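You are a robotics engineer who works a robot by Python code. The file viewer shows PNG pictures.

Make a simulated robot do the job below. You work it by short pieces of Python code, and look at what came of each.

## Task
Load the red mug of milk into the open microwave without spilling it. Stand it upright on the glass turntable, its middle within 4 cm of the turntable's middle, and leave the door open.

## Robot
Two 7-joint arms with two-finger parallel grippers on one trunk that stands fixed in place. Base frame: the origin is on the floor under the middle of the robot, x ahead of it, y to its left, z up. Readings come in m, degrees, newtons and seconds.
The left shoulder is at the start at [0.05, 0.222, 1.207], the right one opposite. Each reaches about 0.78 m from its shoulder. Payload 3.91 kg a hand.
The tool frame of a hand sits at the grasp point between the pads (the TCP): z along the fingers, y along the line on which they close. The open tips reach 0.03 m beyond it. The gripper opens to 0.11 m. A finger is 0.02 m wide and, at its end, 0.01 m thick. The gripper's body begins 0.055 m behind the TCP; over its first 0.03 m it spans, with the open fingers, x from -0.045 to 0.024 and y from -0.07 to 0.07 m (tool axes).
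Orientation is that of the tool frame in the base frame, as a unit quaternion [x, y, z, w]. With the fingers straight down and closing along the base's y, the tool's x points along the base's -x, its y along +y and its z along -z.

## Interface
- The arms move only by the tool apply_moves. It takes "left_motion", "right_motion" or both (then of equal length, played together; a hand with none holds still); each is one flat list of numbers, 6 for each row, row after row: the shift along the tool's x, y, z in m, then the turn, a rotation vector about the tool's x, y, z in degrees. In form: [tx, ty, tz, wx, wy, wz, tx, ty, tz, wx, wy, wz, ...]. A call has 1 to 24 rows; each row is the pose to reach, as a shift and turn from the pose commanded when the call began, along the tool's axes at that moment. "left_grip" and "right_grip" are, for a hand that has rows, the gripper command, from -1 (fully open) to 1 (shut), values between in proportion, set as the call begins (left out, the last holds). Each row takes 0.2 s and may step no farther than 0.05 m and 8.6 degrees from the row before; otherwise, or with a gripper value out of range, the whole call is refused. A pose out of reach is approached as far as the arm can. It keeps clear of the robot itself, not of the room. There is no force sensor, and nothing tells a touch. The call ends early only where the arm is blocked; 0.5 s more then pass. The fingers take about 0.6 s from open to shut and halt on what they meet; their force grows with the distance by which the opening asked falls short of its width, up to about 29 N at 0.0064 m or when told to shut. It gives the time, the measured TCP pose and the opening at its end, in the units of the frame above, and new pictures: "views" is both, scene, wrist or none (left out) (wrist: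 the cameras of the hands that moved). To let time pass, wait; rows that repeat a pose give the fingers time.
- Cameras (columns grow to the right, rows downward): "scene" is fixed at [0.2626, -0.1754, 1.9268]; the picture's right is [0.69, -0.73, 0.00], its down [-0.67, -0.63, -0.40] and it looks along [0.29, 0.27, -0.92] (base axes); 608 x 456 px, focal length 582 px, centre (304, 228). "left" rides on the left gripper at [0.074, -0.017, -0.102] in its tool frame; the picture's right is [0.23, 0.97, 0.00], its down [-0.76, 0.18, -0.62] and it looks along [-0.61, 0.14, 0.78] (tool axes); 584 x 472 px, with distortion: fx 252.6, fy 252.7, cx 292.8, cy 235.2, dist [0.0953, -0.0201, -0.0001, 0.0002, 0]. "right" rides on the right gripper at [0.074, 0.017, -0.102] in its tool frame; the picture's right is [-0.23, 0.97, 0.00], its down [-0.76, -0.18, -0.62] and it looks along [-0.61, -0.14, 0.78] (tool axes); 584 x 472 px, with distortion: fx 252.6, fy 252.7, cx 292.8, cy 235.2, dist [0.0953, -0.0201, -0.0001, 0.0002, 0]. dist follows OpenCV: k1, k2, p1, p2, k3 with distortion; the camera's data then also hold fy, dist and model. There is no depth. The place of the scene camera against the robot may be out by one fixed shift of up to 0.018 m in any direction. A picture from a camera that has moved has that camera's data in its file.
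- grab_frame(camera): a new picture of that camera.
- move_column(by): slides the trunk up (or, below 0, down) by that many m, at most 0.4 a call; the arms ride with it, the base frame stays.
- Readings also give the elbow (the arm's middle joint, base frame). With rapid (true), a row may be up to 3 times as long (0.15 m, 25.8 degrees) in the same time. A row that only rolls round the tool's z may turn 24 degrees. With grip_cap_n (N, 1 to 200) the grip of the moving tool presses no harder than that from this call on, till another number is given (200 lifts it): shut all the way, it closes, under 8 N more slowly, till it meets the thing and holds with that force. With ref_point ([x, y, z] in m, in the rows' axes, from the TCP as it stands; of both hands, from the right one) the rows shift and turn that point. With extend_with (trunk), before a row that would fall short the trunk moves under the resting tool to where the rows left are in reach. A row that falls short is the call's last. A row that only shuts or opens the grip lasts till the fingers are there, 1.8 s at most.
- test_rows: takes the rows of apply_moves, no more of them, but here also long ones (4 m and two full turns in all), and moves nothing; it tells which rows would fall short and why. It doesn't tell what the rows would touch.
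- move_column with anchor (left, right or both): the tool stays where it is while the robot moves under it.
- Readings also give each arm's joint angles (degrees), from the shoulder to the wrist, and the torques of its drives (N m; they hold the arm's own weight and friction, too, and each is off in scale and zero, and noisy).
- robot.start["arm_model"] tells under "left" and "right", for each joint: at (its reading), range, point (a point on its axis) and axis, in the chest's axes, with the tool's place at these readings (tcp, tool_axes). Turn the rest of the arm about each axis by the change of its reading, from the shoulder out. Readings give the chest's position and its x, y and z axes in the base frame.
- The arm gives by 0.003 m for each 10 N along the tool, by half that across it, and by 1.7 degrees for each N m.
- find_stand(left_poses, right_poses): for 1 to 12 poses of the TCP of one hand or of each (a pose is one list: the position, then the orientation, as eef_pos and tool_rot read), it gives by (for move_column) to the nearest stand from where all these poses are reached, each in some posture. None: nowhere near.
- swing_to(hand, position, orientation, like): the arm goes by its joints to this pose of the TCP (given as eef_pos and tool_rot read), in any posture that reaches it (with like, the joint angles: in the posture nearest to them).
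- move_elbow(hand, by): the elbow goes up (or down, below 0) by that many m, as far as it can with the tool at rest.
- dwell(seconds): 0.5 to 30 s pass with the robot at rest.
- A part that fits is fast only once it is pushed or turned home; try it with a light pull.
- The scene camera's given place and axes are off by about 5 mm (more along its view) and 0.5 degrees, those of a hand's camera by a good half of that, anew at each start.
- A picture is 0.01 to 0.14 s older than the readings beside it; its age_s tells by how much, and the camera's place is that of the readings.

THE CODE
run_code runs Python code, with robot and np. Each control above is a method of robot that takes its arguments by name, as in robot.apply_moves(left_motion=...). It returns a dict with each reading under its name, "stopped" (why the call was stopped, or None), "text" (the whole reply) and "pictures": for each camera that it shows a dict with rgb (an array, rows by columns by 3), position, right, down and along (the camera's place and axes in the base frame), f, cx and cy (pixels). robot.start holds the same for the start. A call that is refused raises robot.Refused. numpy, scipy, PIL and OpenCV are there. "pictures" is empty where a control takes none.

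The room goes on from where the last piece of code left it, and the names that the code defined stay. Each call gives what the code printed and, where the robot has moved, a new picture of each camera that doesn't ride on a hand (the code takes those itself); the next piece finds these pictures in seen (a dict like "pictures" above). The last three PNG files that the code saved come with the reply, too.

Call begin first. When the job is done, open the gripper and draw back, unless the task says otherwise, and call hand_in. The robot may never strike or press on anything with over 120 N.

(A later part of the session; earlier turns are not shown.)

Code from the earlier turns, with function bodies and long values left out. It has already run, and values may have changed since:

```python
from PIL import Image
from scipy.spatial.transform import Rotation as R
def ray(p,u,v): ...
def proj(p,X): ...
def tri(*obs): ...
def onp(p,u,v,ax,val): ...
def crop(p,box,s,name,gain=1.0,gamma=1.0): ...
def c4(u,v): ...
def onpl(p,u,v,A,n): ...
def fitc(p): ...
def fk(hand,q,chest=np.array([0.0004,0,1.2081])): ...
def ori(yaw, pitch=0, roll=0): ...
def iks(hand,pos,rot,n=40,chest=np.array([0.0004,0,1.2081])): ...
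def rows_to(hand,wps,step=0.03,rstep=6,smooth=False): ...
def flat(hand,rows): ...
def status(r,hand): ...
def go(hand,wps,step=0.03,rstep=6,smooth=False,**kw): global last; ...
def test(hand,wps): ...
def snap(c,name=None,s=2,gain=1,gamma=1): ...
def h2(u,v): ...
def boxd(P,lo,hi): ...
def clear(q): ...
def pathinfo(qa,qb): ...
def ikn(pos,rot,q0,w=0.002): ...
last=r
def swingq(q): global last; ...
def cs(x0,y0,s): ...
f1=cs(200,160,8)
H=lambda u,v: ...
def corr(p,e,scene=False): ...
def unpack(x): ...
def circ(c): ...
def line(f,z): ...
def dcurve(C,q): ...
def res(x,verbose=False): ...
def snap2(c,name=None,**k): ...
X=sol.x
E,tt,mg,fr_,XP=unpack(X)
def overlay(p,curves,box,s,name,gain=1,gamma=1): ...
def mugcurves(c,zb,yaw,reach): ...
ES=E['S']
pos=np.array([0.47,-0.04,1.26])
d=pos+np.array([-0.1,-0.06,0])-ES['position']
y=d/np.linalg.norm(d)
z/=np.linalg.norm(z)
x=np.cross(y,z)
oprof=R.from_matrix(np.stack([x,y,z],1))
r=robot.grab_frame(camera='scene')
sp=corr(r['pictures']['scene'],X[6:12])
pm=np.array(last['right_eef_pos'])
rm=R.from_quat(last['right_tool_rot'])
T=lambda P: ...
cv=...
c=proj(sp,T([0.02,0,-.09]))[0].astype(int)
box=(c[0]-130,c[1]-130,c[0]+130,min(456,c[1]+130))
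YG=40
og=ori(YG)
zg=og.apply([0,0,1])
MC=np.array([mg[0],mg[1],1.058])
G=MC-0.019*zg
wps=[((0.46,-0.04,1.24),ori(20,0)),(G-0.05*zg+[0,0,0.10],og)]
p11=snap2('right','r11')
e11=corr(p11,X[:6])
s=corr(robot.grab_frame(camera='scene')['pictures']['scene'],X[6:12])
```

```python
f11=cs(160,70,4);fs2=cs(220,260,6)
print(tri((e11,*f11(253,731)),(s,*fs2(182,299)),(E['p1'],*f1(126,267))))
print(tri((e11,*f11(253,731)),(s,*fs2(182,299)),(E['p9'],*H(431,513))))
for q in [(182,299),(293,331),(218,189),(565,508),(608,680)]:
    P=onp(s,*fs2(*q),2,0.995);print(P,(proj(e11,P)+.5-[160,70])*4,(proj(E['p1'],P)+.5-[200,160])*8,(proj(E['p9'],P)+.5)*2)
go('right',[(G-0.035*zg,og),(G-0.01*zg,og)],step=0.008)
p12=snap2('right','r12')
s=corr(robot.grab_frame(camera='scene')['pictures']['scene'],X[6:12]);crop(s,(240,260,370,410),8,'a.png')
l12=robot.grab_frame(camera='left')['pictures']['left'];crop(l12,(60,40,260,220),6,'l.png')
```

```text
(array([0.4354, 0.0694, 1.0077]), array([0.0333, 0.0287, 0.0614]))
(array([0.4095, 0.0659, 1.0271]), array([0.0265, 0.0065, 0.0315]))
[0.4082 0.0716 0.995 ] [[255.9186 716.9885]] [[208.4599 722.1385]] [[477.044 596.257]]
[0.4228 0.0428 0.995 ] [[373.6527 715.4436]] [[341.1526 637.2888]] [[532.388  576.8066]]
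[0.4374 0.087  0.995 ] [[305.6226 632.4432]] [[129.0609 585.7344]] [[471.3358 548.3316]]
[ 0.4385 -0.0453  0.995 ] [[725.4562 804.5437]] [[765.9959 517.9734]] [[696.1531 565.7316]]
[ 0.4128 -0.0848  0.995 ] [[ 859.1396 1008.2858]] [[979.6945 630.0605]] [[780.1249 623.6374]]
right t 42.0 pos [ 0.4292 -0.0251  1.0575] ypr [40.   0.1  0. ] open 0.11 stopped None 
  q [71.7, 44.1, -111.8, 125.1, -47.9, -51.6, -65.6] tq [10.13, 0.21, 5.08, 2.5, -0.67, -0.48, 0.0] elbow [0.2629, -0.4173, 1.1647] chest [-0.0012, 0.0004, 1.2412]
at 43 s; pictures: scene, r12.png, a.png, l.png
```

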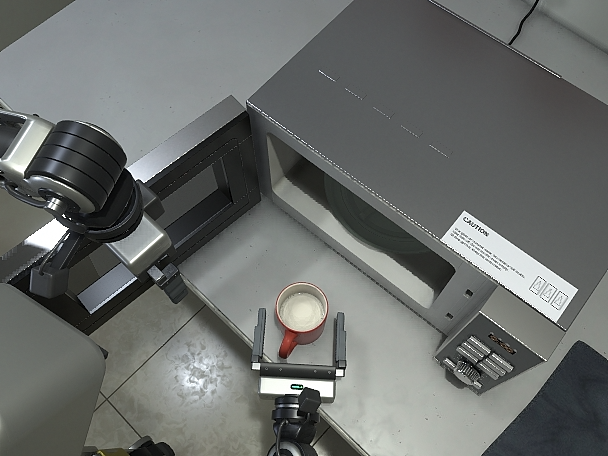

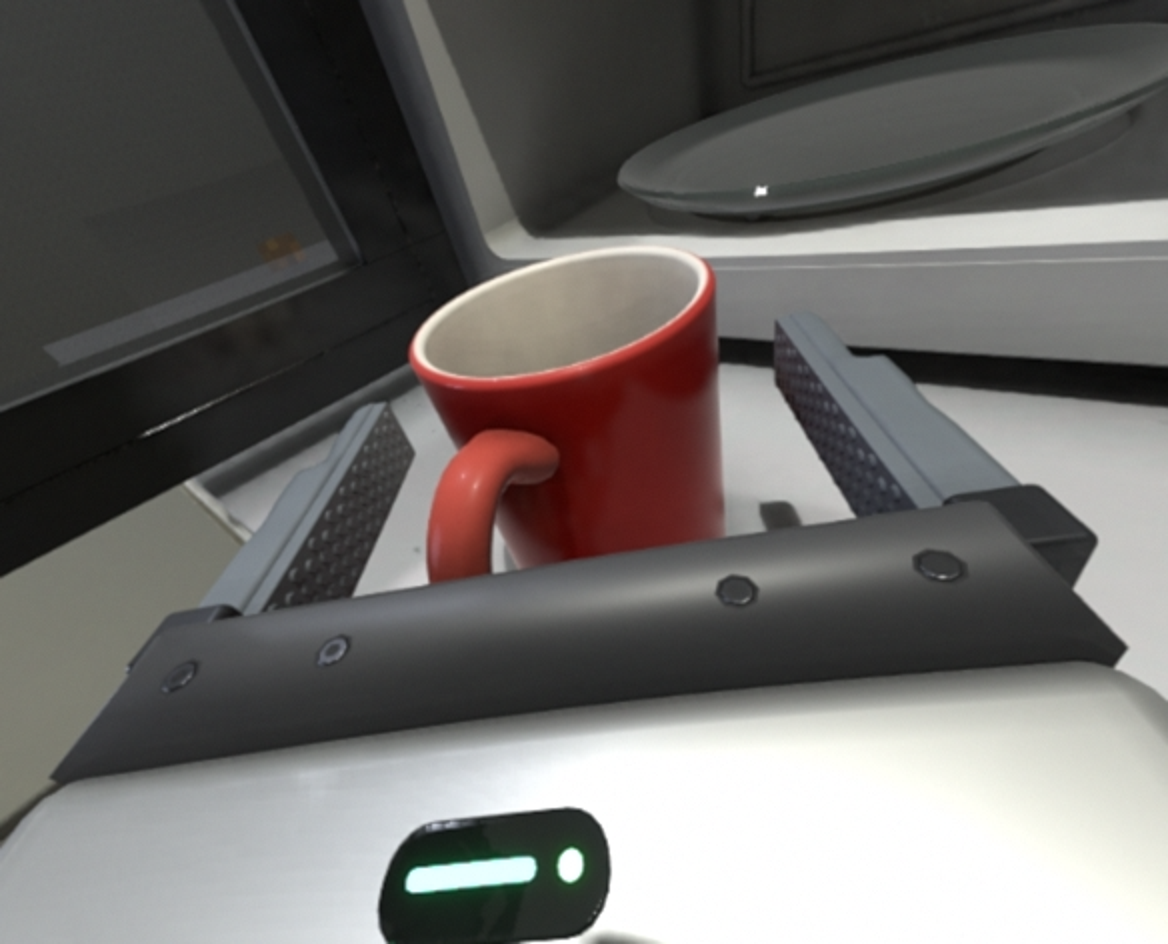

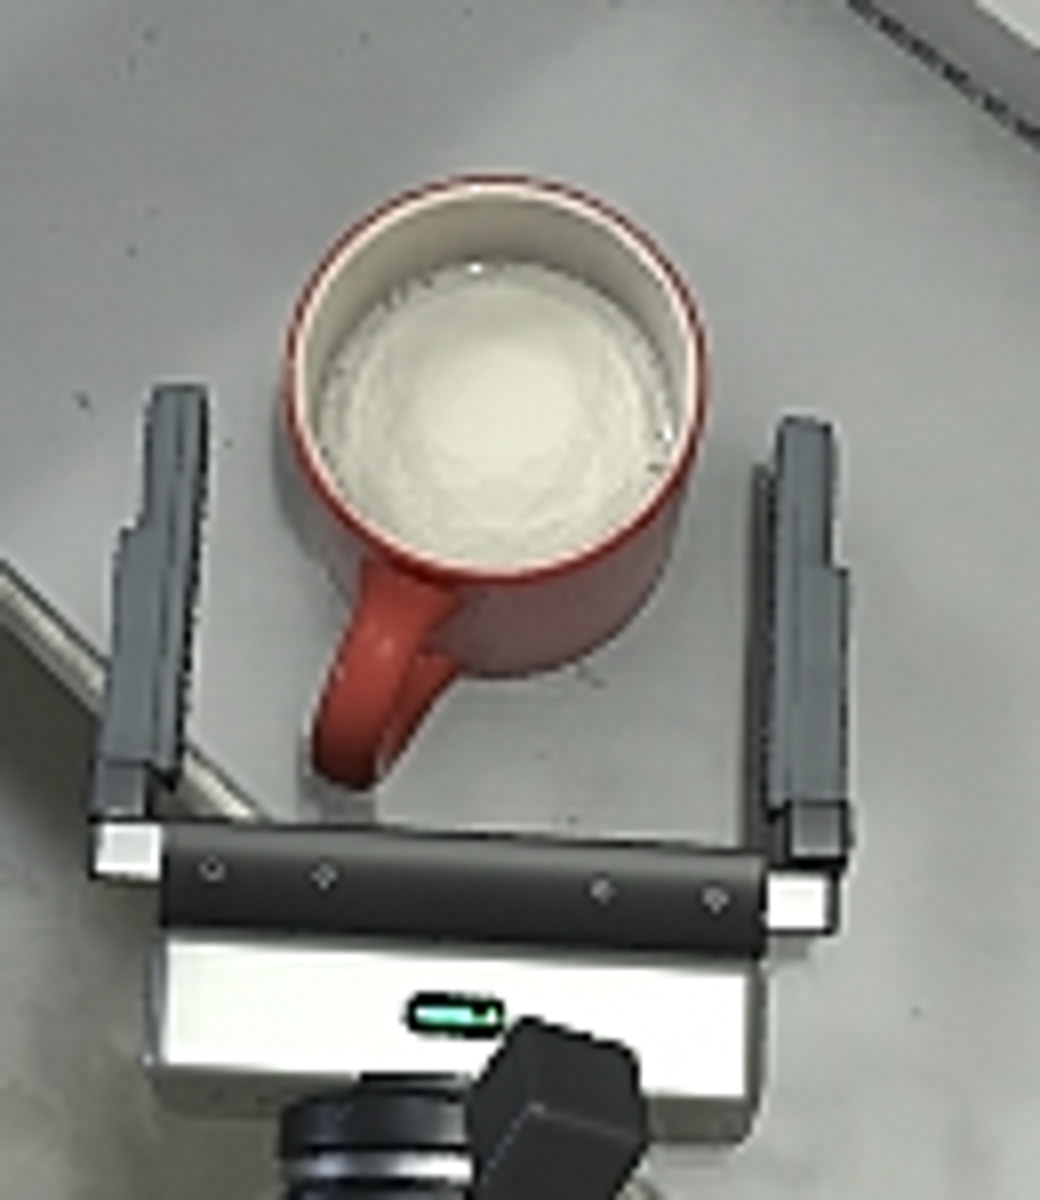

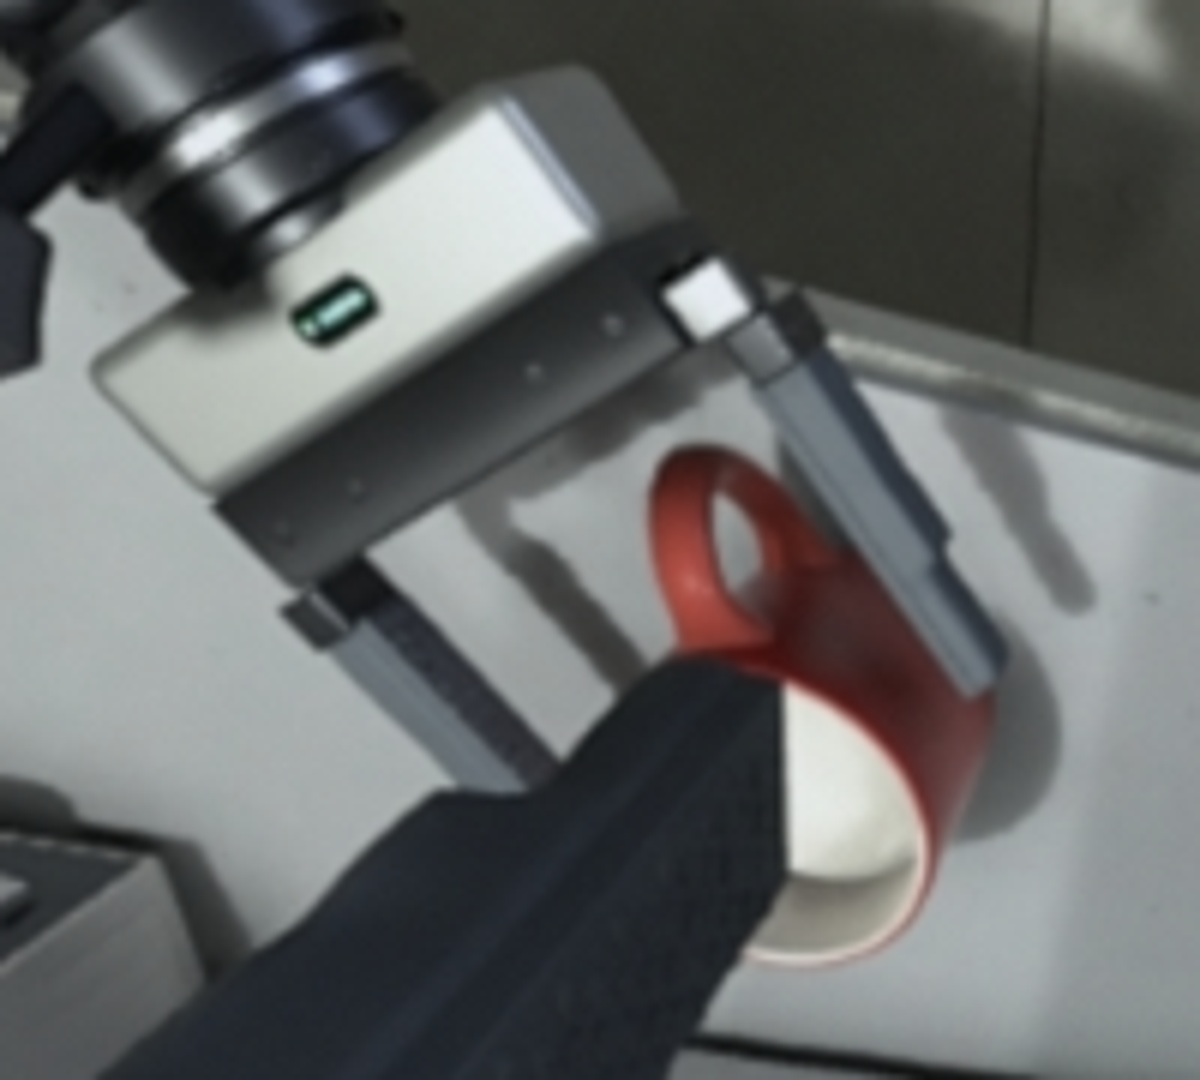

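```python
G2=G+0.001*zg+[0,0,-0.003]
go('right',[(G2,og)],step=0.004)
def hold(hand,n,**kw):
    global last
    r=robot.apply_moves(**{hand+'_motion':[0.0]*6*n},**kw);last=r;status(r,hand);return r
hold('right',3,right_grip=-0.6)
hold('right',3,right_grip=-0.5)
hold('right',4,right_grip=-0.4)
hold('right',4,right_grip=1)
p13=snap2('right','r13')
s=corr(robot.grab_frame(camera='scene')['pictures']['scene'],X[6:12]);crop(s,(240,260,370,410),8,'a.png')
l13=robot.grab_frame(camera='left')['pictures']['left'];crop(l13,(60,40,260,220),6,'l.png')
```

```text
right t 43.4 pos [ 0.4372 -0.0185  1.0544] ypr [40.1  0.1 -0. ] open 0.11 stopped None 
  q [71.5, 42.3, -111.2, 122.8, -47.5, -51.1, -65.2] tq [9.36, 0.74, 5.27, 2.13, -0.68, -0.37, 0.07] elbow [0.2678, -0.4085, 1.1629] chest [-0.0011, 0.0005, 1.2412]
right t 44.4 pos [ 0.4371 -0.0185  1.0544] ypr [40.1  0.2 -0. ] open 0.0882 stopped None 
  q [71.5, 42.3, -111.2, 122.8, -47.5, -51.1, -65.2] tq [10.04, 0.59, 5.13, 2.08, -0.76, -0.41, 0.03] elbow [0.2678, -0.4085, 1.1629] chest [-0.0012, 0.0004, 1.2412]
right t 45.4 pos [ 0.4371 -0.0185  1.0544] ypr [40.1  0.1 -0. ] open 0.0832 stopped None 
  q [71.5, 42.3, -111.2, 122.8, -47.5, -51.1, -65.2] tq [9.68, 0.68, 5.26, 2.12, -0.73, -0.41, 0.03] elbow [0.2678, -0.4085, 1.1629] chest [-0.0012, 0.0004, 1.2412]
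right t 46.6 pos [ 0.4371 -0.0184  1.0544] ypr [40.2  0.   0. ] open 0.0783 stopped None 
  q [71.5, 42.3, -111.2, 122.8, -47.5, -51.0, -65.1] tq [9.85, 0.62, 5.42, 2.1, -0.72, -0.46, 0.04] elbow [0.2678, -0.4085, 1.1629] chest [-0.0012, 0.0004, 1.2412]
right t 47.8 pos [ 0.4371 -0.0184  1.0544] ypr [40.1  0.2 -0. ] open 0.078 stopped None 
  q [71.5, 42.3, -111.2, 122.8, -47.5, -51.1, -65.2] tq [9.66, 0.85, 5.14, 2.13, -0.73, -0.42, 0.07] elbow [0.2678, -0.4085, 1.1629] chest [-0.0012, 0.0004, 1.2412]
at 48 s; pictures: scene, r13.png, a.png, l.png
```

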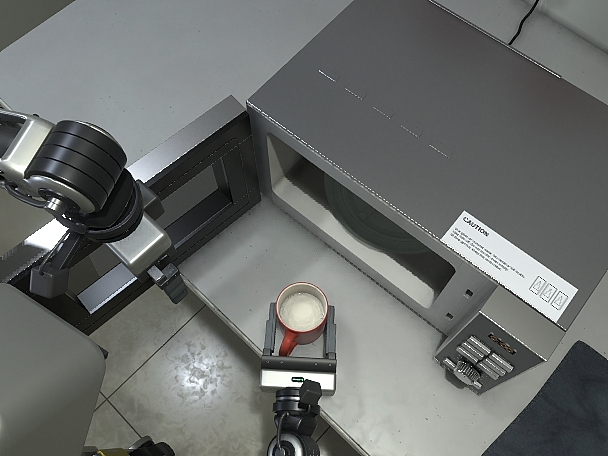

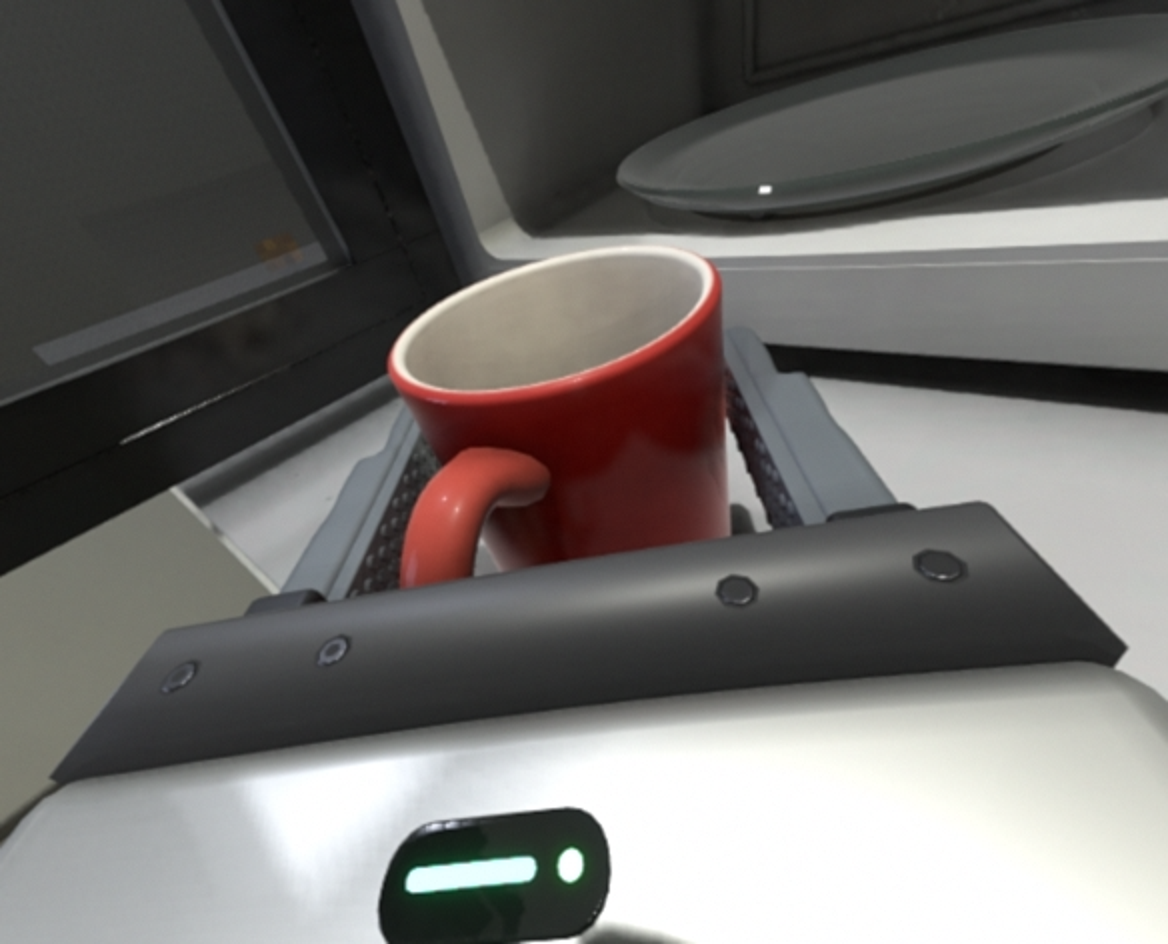

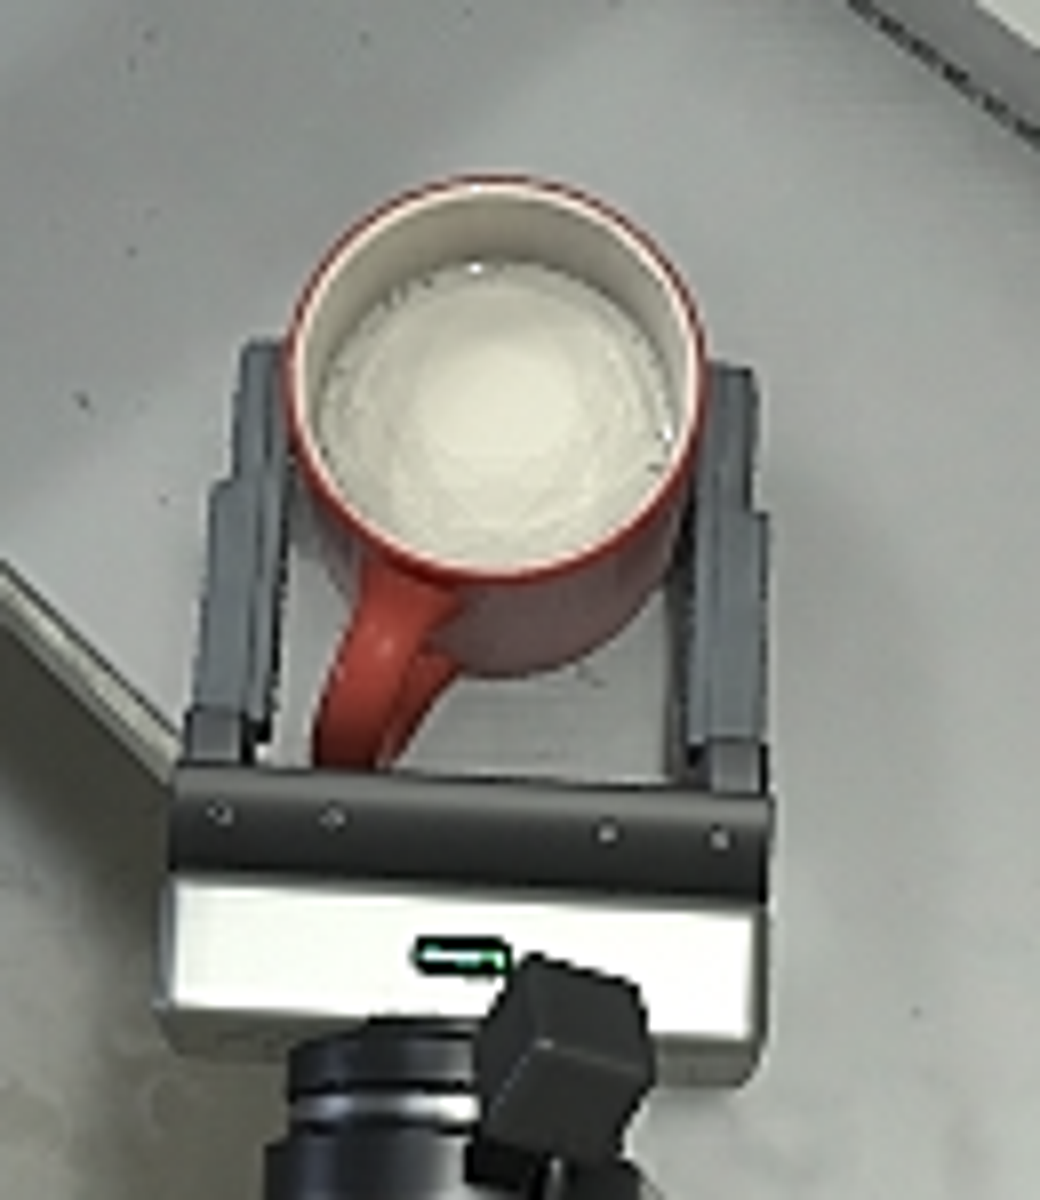

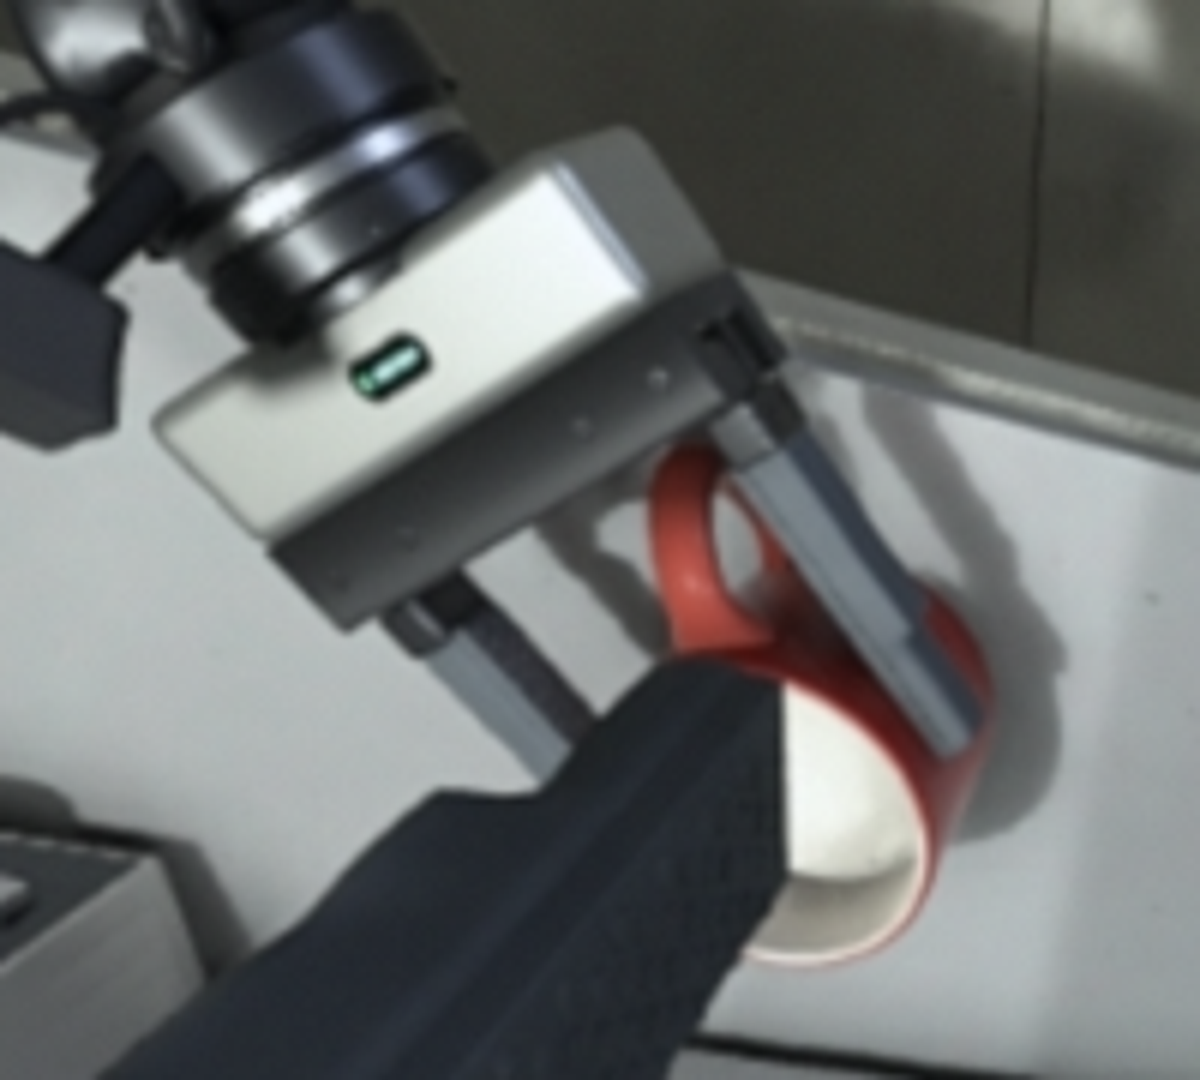

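```python
go('right',[(G2+[0,0,0.015],og)],step=0.003,smooth=True)
robot.dwell(seconds=1.5)
p14=snap('right','r14')
def redmask(p):
    a=p['rgb'].astype(int);return (a[...,0]>a[...,1]*1.6+10)&(a[...,0]>50)
def cmp(pa,pb,name):
    A,B=redmask(pa),redmask(pb);im=np.zeros(A.shape+(3,),np.uint8);im[...,0]=A*255;im[...,1]=B*255
    Image.fromarray(im).crop((170,100,390,310)).resize((880,840),Image.NEAREST).save(name);print('xor',(A^B).sum(),A.sum())
cmp(p13,p14,'a.png')
```

```text
right t 50.2 pos [ 0.4391 -0.0185  1.0703] ypr [40.1  0.  -0.1] open 0.078 stopped None 
  q [73.2, 43.0, -110.3, 124.6, -44.6, -50.8, -66.7] tq [12.15, 0.72, 7.16, 2.94, -1.35, -0.71, 0.02] elbow [0.2692, -0.4097, 1.1661] chest [-0.0009, 0.0004, 1.2412]
xor 616 12721
at 52 s; pictures: scene, r14.png, a.png
```

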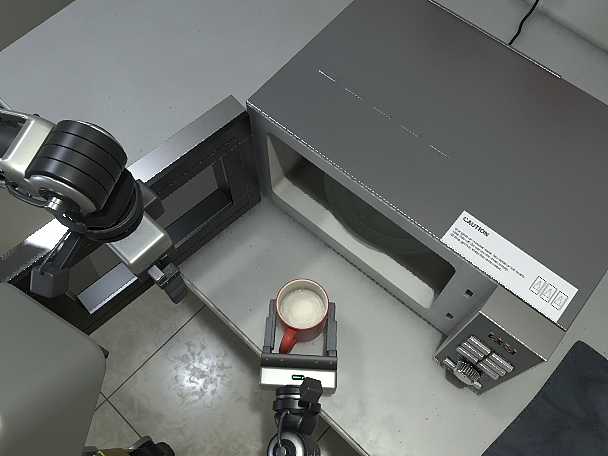

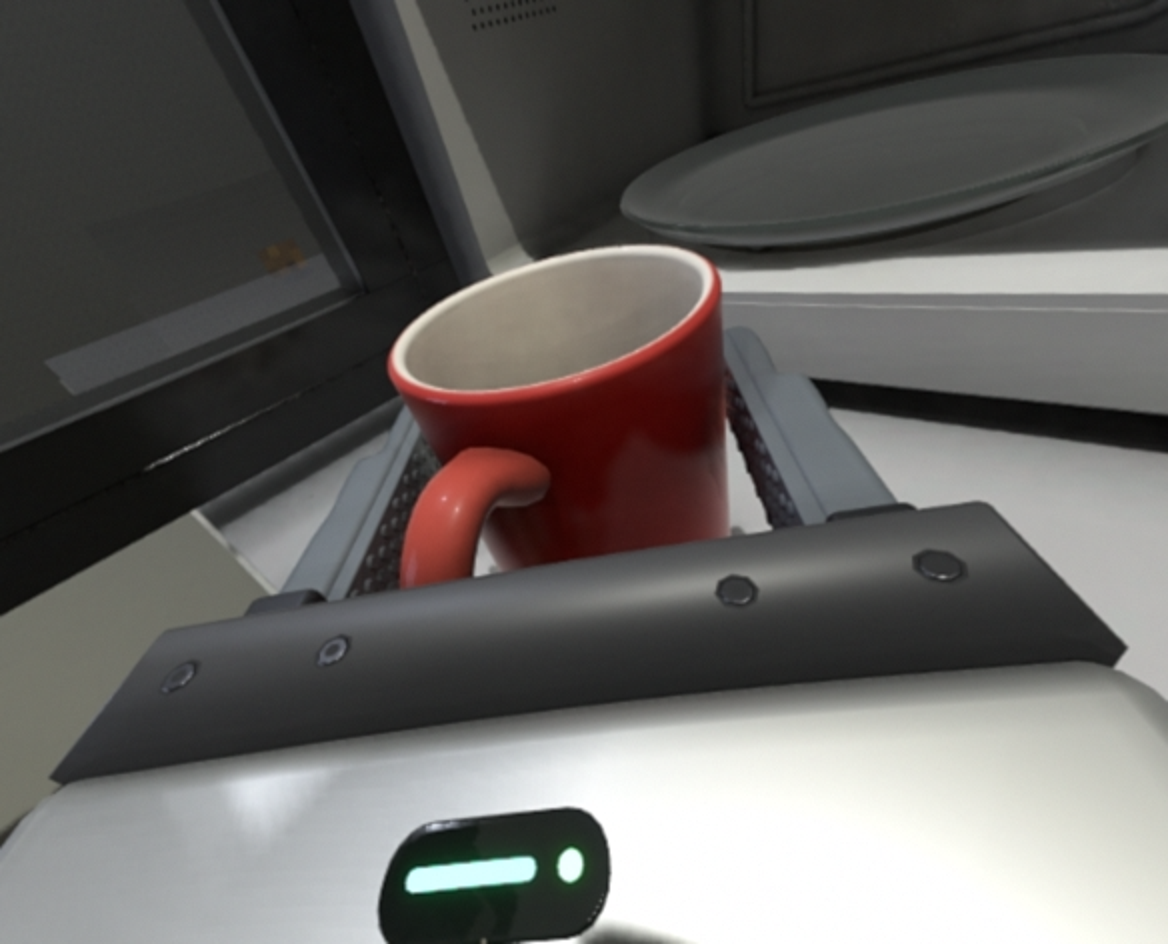

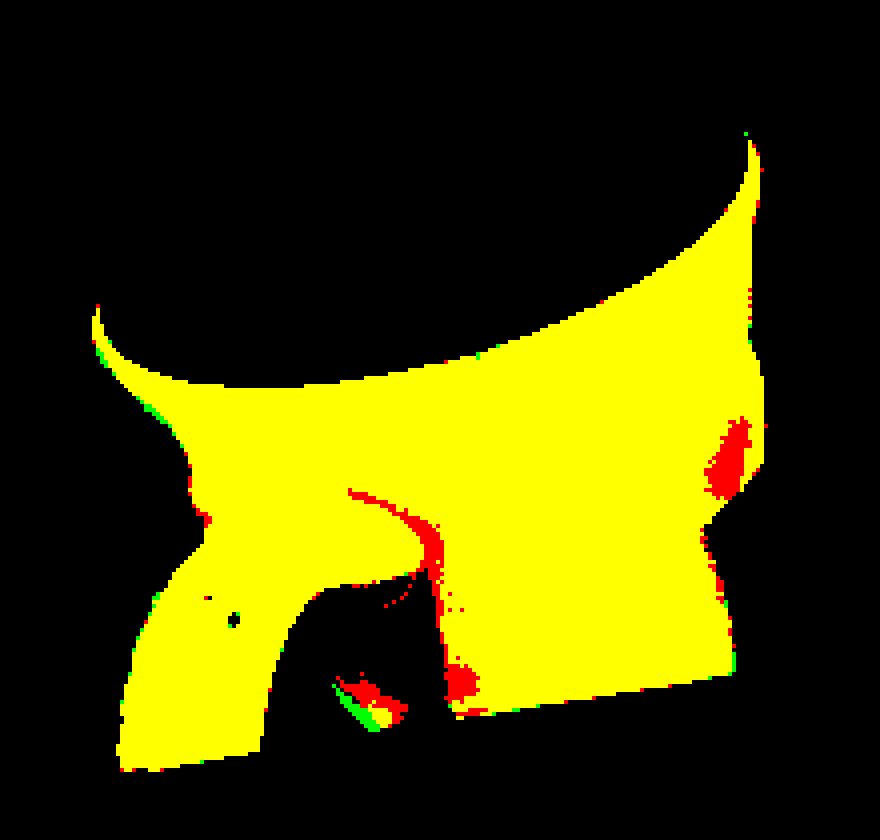

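```python
print('table',tri((e11,*f11(253,731)),(ES,*fs2(182,299)),(E['p1'],*f1(211,731)),(corr(p12,X[:6]),*H(417,550))))
o10=ori(10);z10=o10.apply([0,0,1])
TF=np.array([tt[0],tt[1],0])-0.018*z10
def along(x,z): return np.array([x,TF[1]-(TF[0]-x)*np.tan(np.radians(10)),z])
test('right',[(G2+[0,0,0.092],og),(along(0.48,1.147),o10),(along(0.64,1.147),o10),(along(0.67,1.133),o10),(along(TF[0],1.131),o10),(along(TF[0],1.115),o10)])
go('right',[(G2+[0,0,0.092],og)],step=0.01,smooth=True)
go('right',[(along(0.48,1.147),o10)],step=0.01,rstep=2.5,smooth=True)
p15=snap2('right','r15');cmp(p13,p15,'a.png')
e15=corr(p15,X[:6])
cvs=[(circ(tt),'cyan'),(line(fr_,fr_[2]),'yellow'),(line(fr_,fr_[3]),'yellow')]
overlay(e15,cvs,(0,0,584,330),2,'r15.png',1.3,0.7)
overlay(corr(p14,X[:6]),cvs,(280,0,584,200),4,'a.png',1.3,0.7)
l15=robot.grab_frame(camera='left')['pictures']['left'];crop(l15,(0,40,330,300),3,'l.png')
```

```text
table (array([0.4075, 0.0732, 0.9898]), array([0.0013, 0.0014, 0.0009, 0.0011]))
every row is in reach
right t 54.6 pos [ 0.4373 -0.0177  1.1464] ypr [40.2  0.   0. ] open 0.078 stopped None 
  q [85.0, 45.2, -107.5, 132.5, -27.9, -50.8, -73.3] tq [12.02, 0.7, 7.43, 1.74, -1.45, -0.61, 0.04] elbow [0.2708, -0.4215, 1.2163] chest [0.0008, -0.0007, 1.243]
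right t 58.7 pos [ 0.4802 -0.0187  1.1469] ypr [9.9 0.2 0. ] open 0.078 stopped None 
  q [82.1, 25.8, -102.1, 124.0, -14.5, -90.2, -81.2] tq [13.82, -0.5, 7.46, 0.73, -1.89, -0.3, 0.01] elbow [0.3241, -0.3343, 1.1955] chest [0.0013, 0.001, 1.239]
xor 3300 12721
at 59 s; pictures: scene, r15.png, a.png, l.png
```

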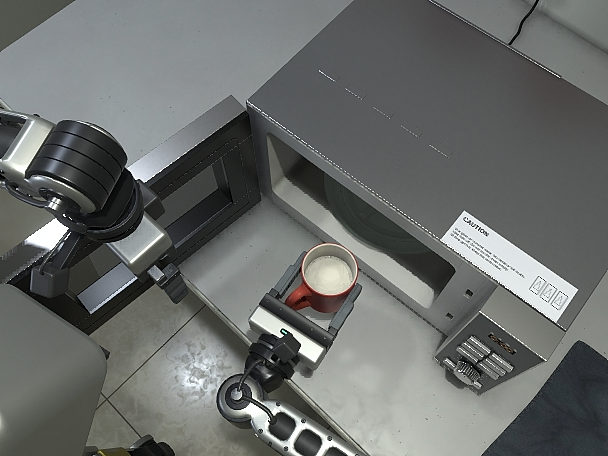

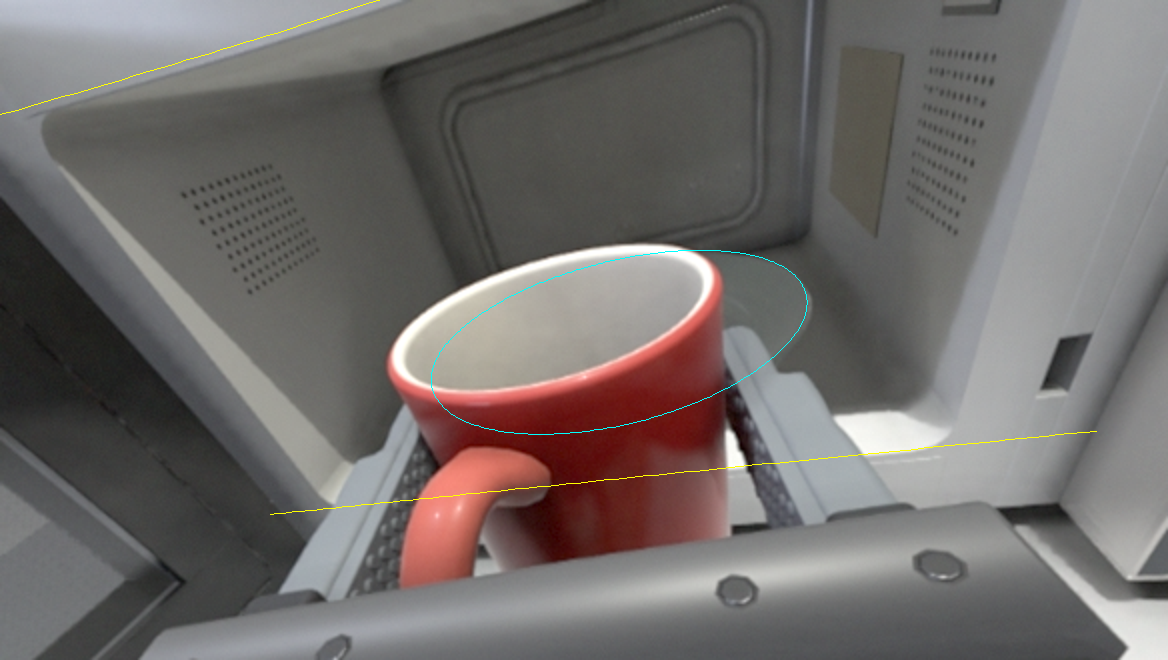

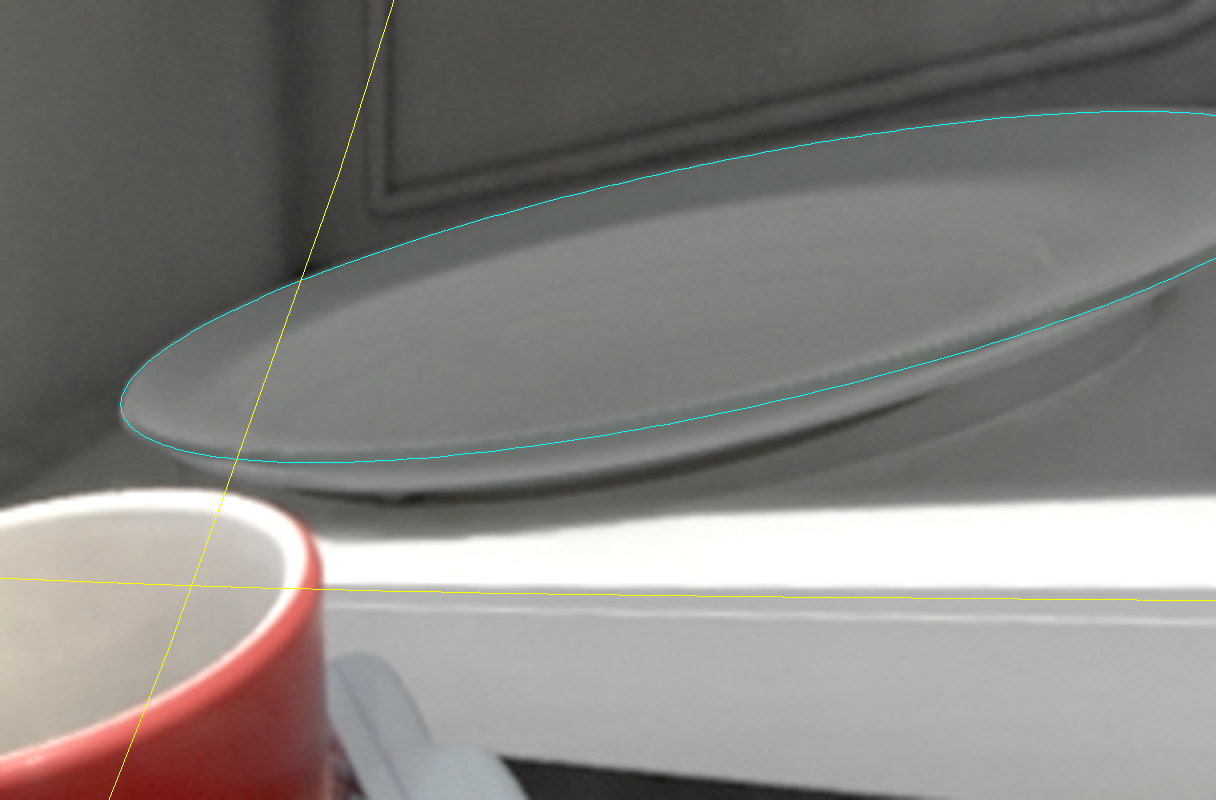

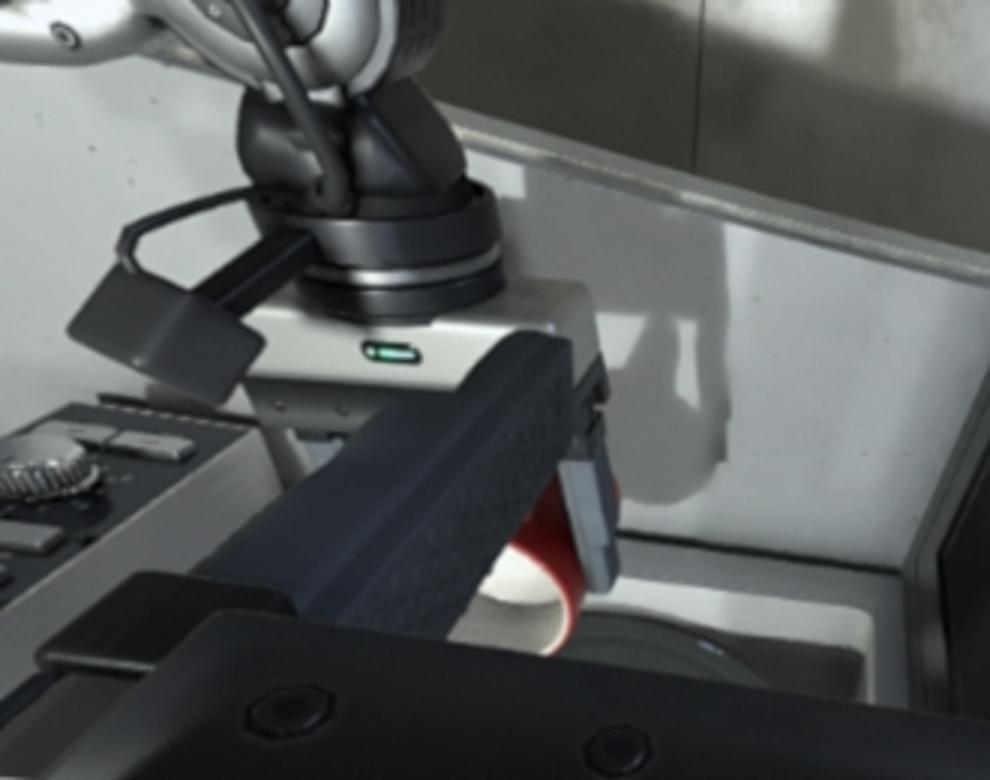

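```python
go('right',[(along(0.635,1.147),o10)],step=0.012,smooth=True)
go('right',[(along(0.66,1.134),o10)],step=0.005,smooth=True)
p16=snap2('right','r16',gain=1.2,gamma=0.75);cmp(p13,p16,'a.png')
l16=robot.grab_frame(camera='left')['pictures']['left'];crop(l16,(60,120,330,300),4,'l.png')
```

```text
right t 63.8 pos [0.6359 0.0087 1.1476] ypr [9.8 0.4 0.1] open 0.078 stopped None 
  q [83.2, 16.1, -98.6, 86.2, -11.6, -61.7, -77.7] tq [17.89, 0.12, 7.87, 0.1, -1.7, -0.36, 0.08] elbow [0.3365, -0.2892, 1.2025] chest [0.0009, -0.0006, 1.2418]
right t 66.0 pos [0.662  0.0125 1.1333] ypr [10.1  0.3  0.2] open 0.078 stopped None 
  q [81.7, 12.8, -98.6, 77.6, -13.4, -56.8, -75.8] tq [17.75, -0.75, 7.53, 0.21, -1.6, -0.56, 0.05] elbow [0.3429, -0.2727, 1.1991] chest [0.0009, -0.0005, 1.2418]
xor 12165 12721
at 66 s; pictures: scene, r16.png, a.png, l.png
```

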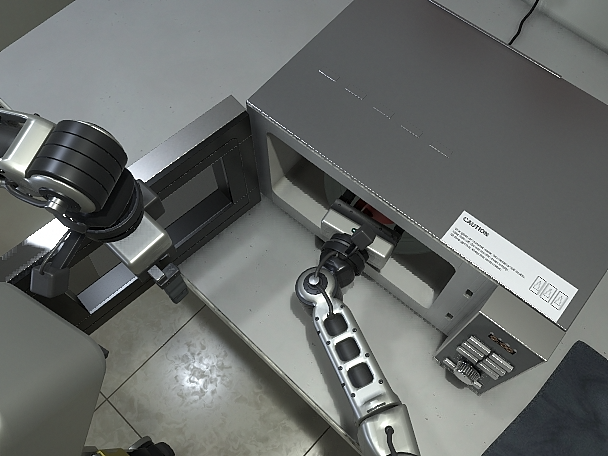

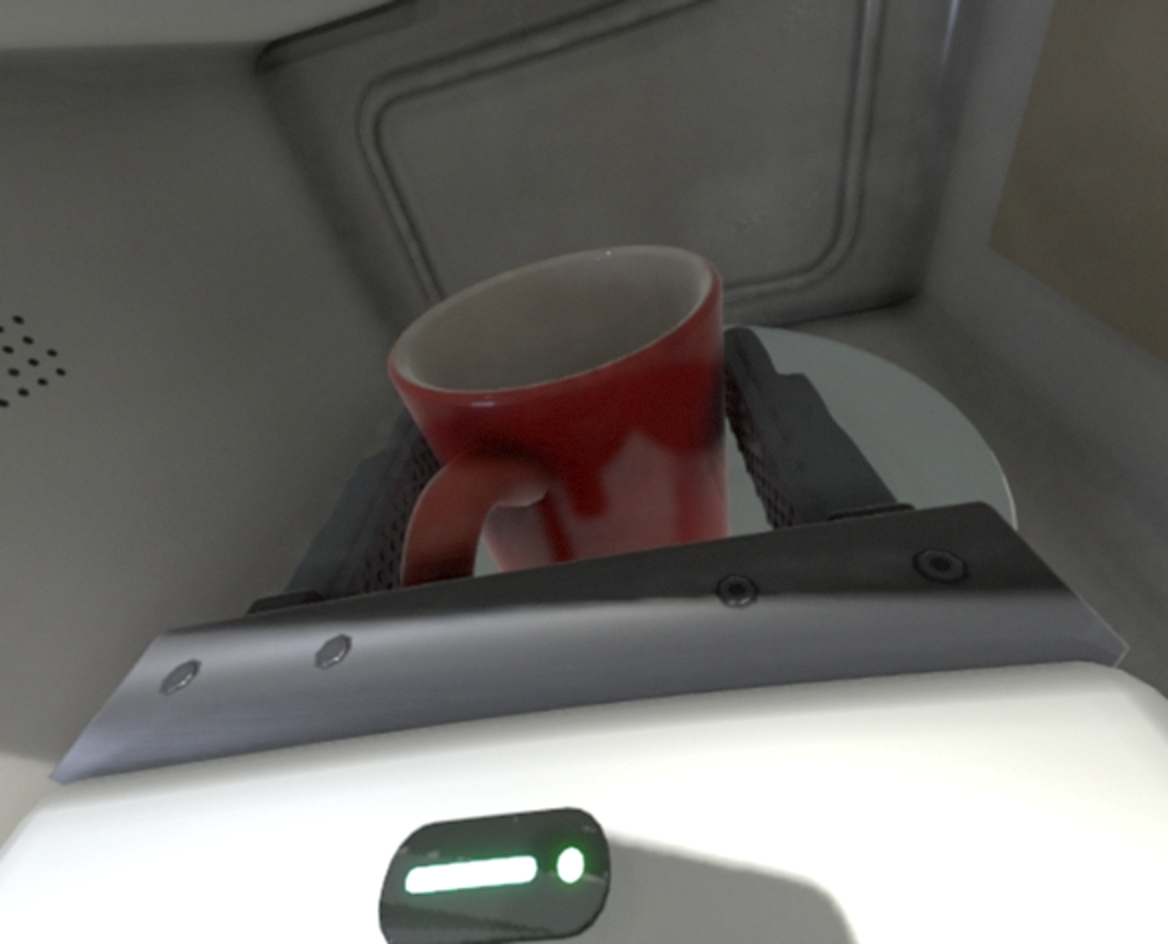

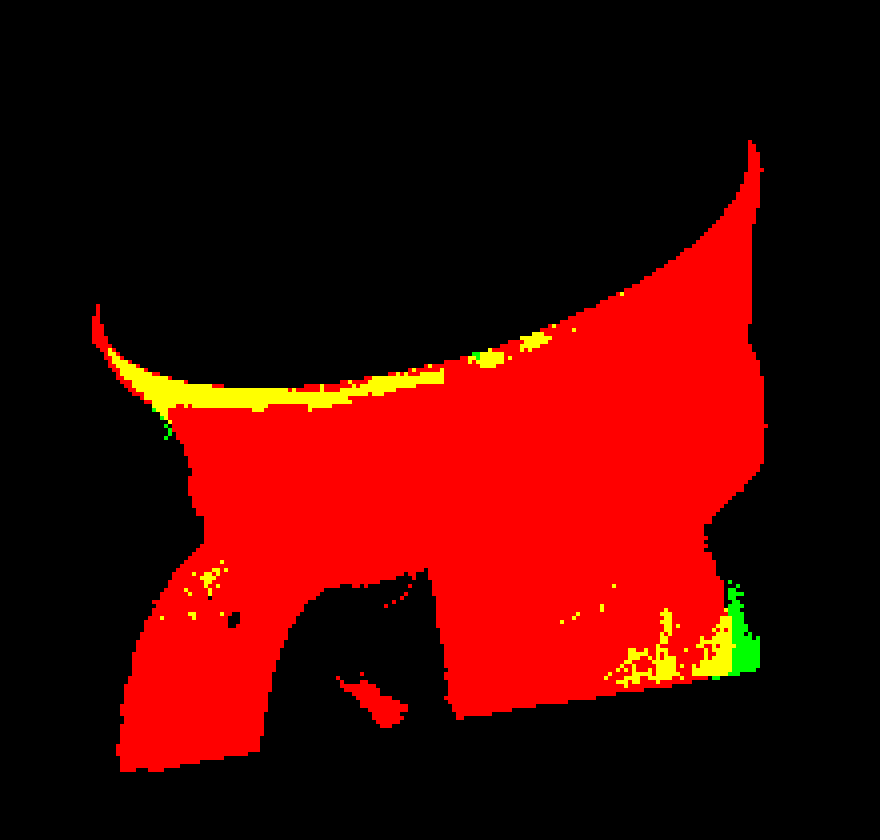

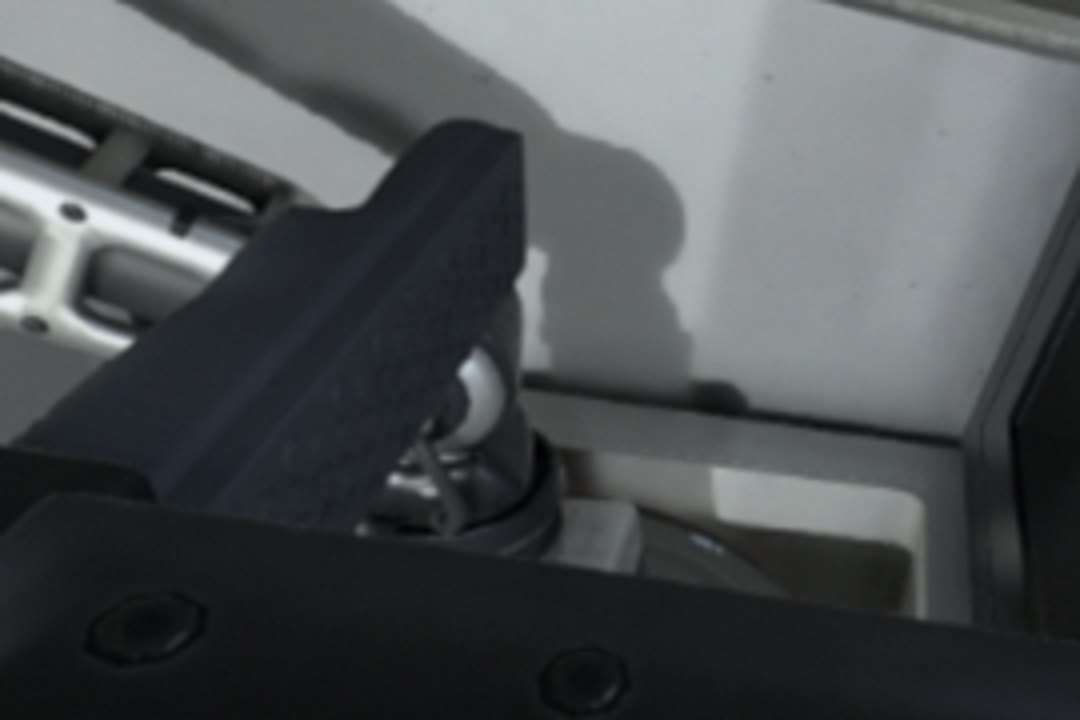

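```python
go('right',[(along(0.668,1.1305),o10),(along(0.69,1.1305),o10)],step=0.004)
s=robot.grab_frame(camera='scene')['pictures']['scene'];crop(s,(290,160,430,290),7,'a.png',1.3,0.7)
go('right',[(along(TF[0]-0.003,1.1305),o10)],step=0.004,smooth=True)
p17=snap2('right','r17',gain=1.2,gamma=0.75)
s=robot.grab_frame(camera='scene')['pictures']['scene'];crop(s,(290,160,430,290),7,'b.png',1.3,0.7)
```

```text
right t 68.7 pos [0.6903 0.0175 1.1303] ypr [10.1  0.2  0.1] open 0.078 stopped None 
  q [81.2, 8.6, -98.2, 67.1, -14.4, -50.6, -74.3] tq [18.71, -0.21, 6.77, 0.04, -1.41, -0.62, 0.0] elbow [0.348, -0.2518, 1.1909] chest [0.0009, -0.0005, 1.2418]
right t 70.9 pos [0.711  0.0211 1.1317] ypr [9.8 0.2 0.1] open 0.078 stopped None 
  q [81.0, 4.9, -97.7, 58.2, -14.9, -45.5, -73.3] tq [18.8, -1.1, 6.42, -0.59, -1.45, -0.49, 0.13] elbow [0.3437, -0.2288, 1.1927] chest [0.0009, -0.0005, 1.2418]
at 71 s; pictures: scene, a.png, r17.png, b.png
```

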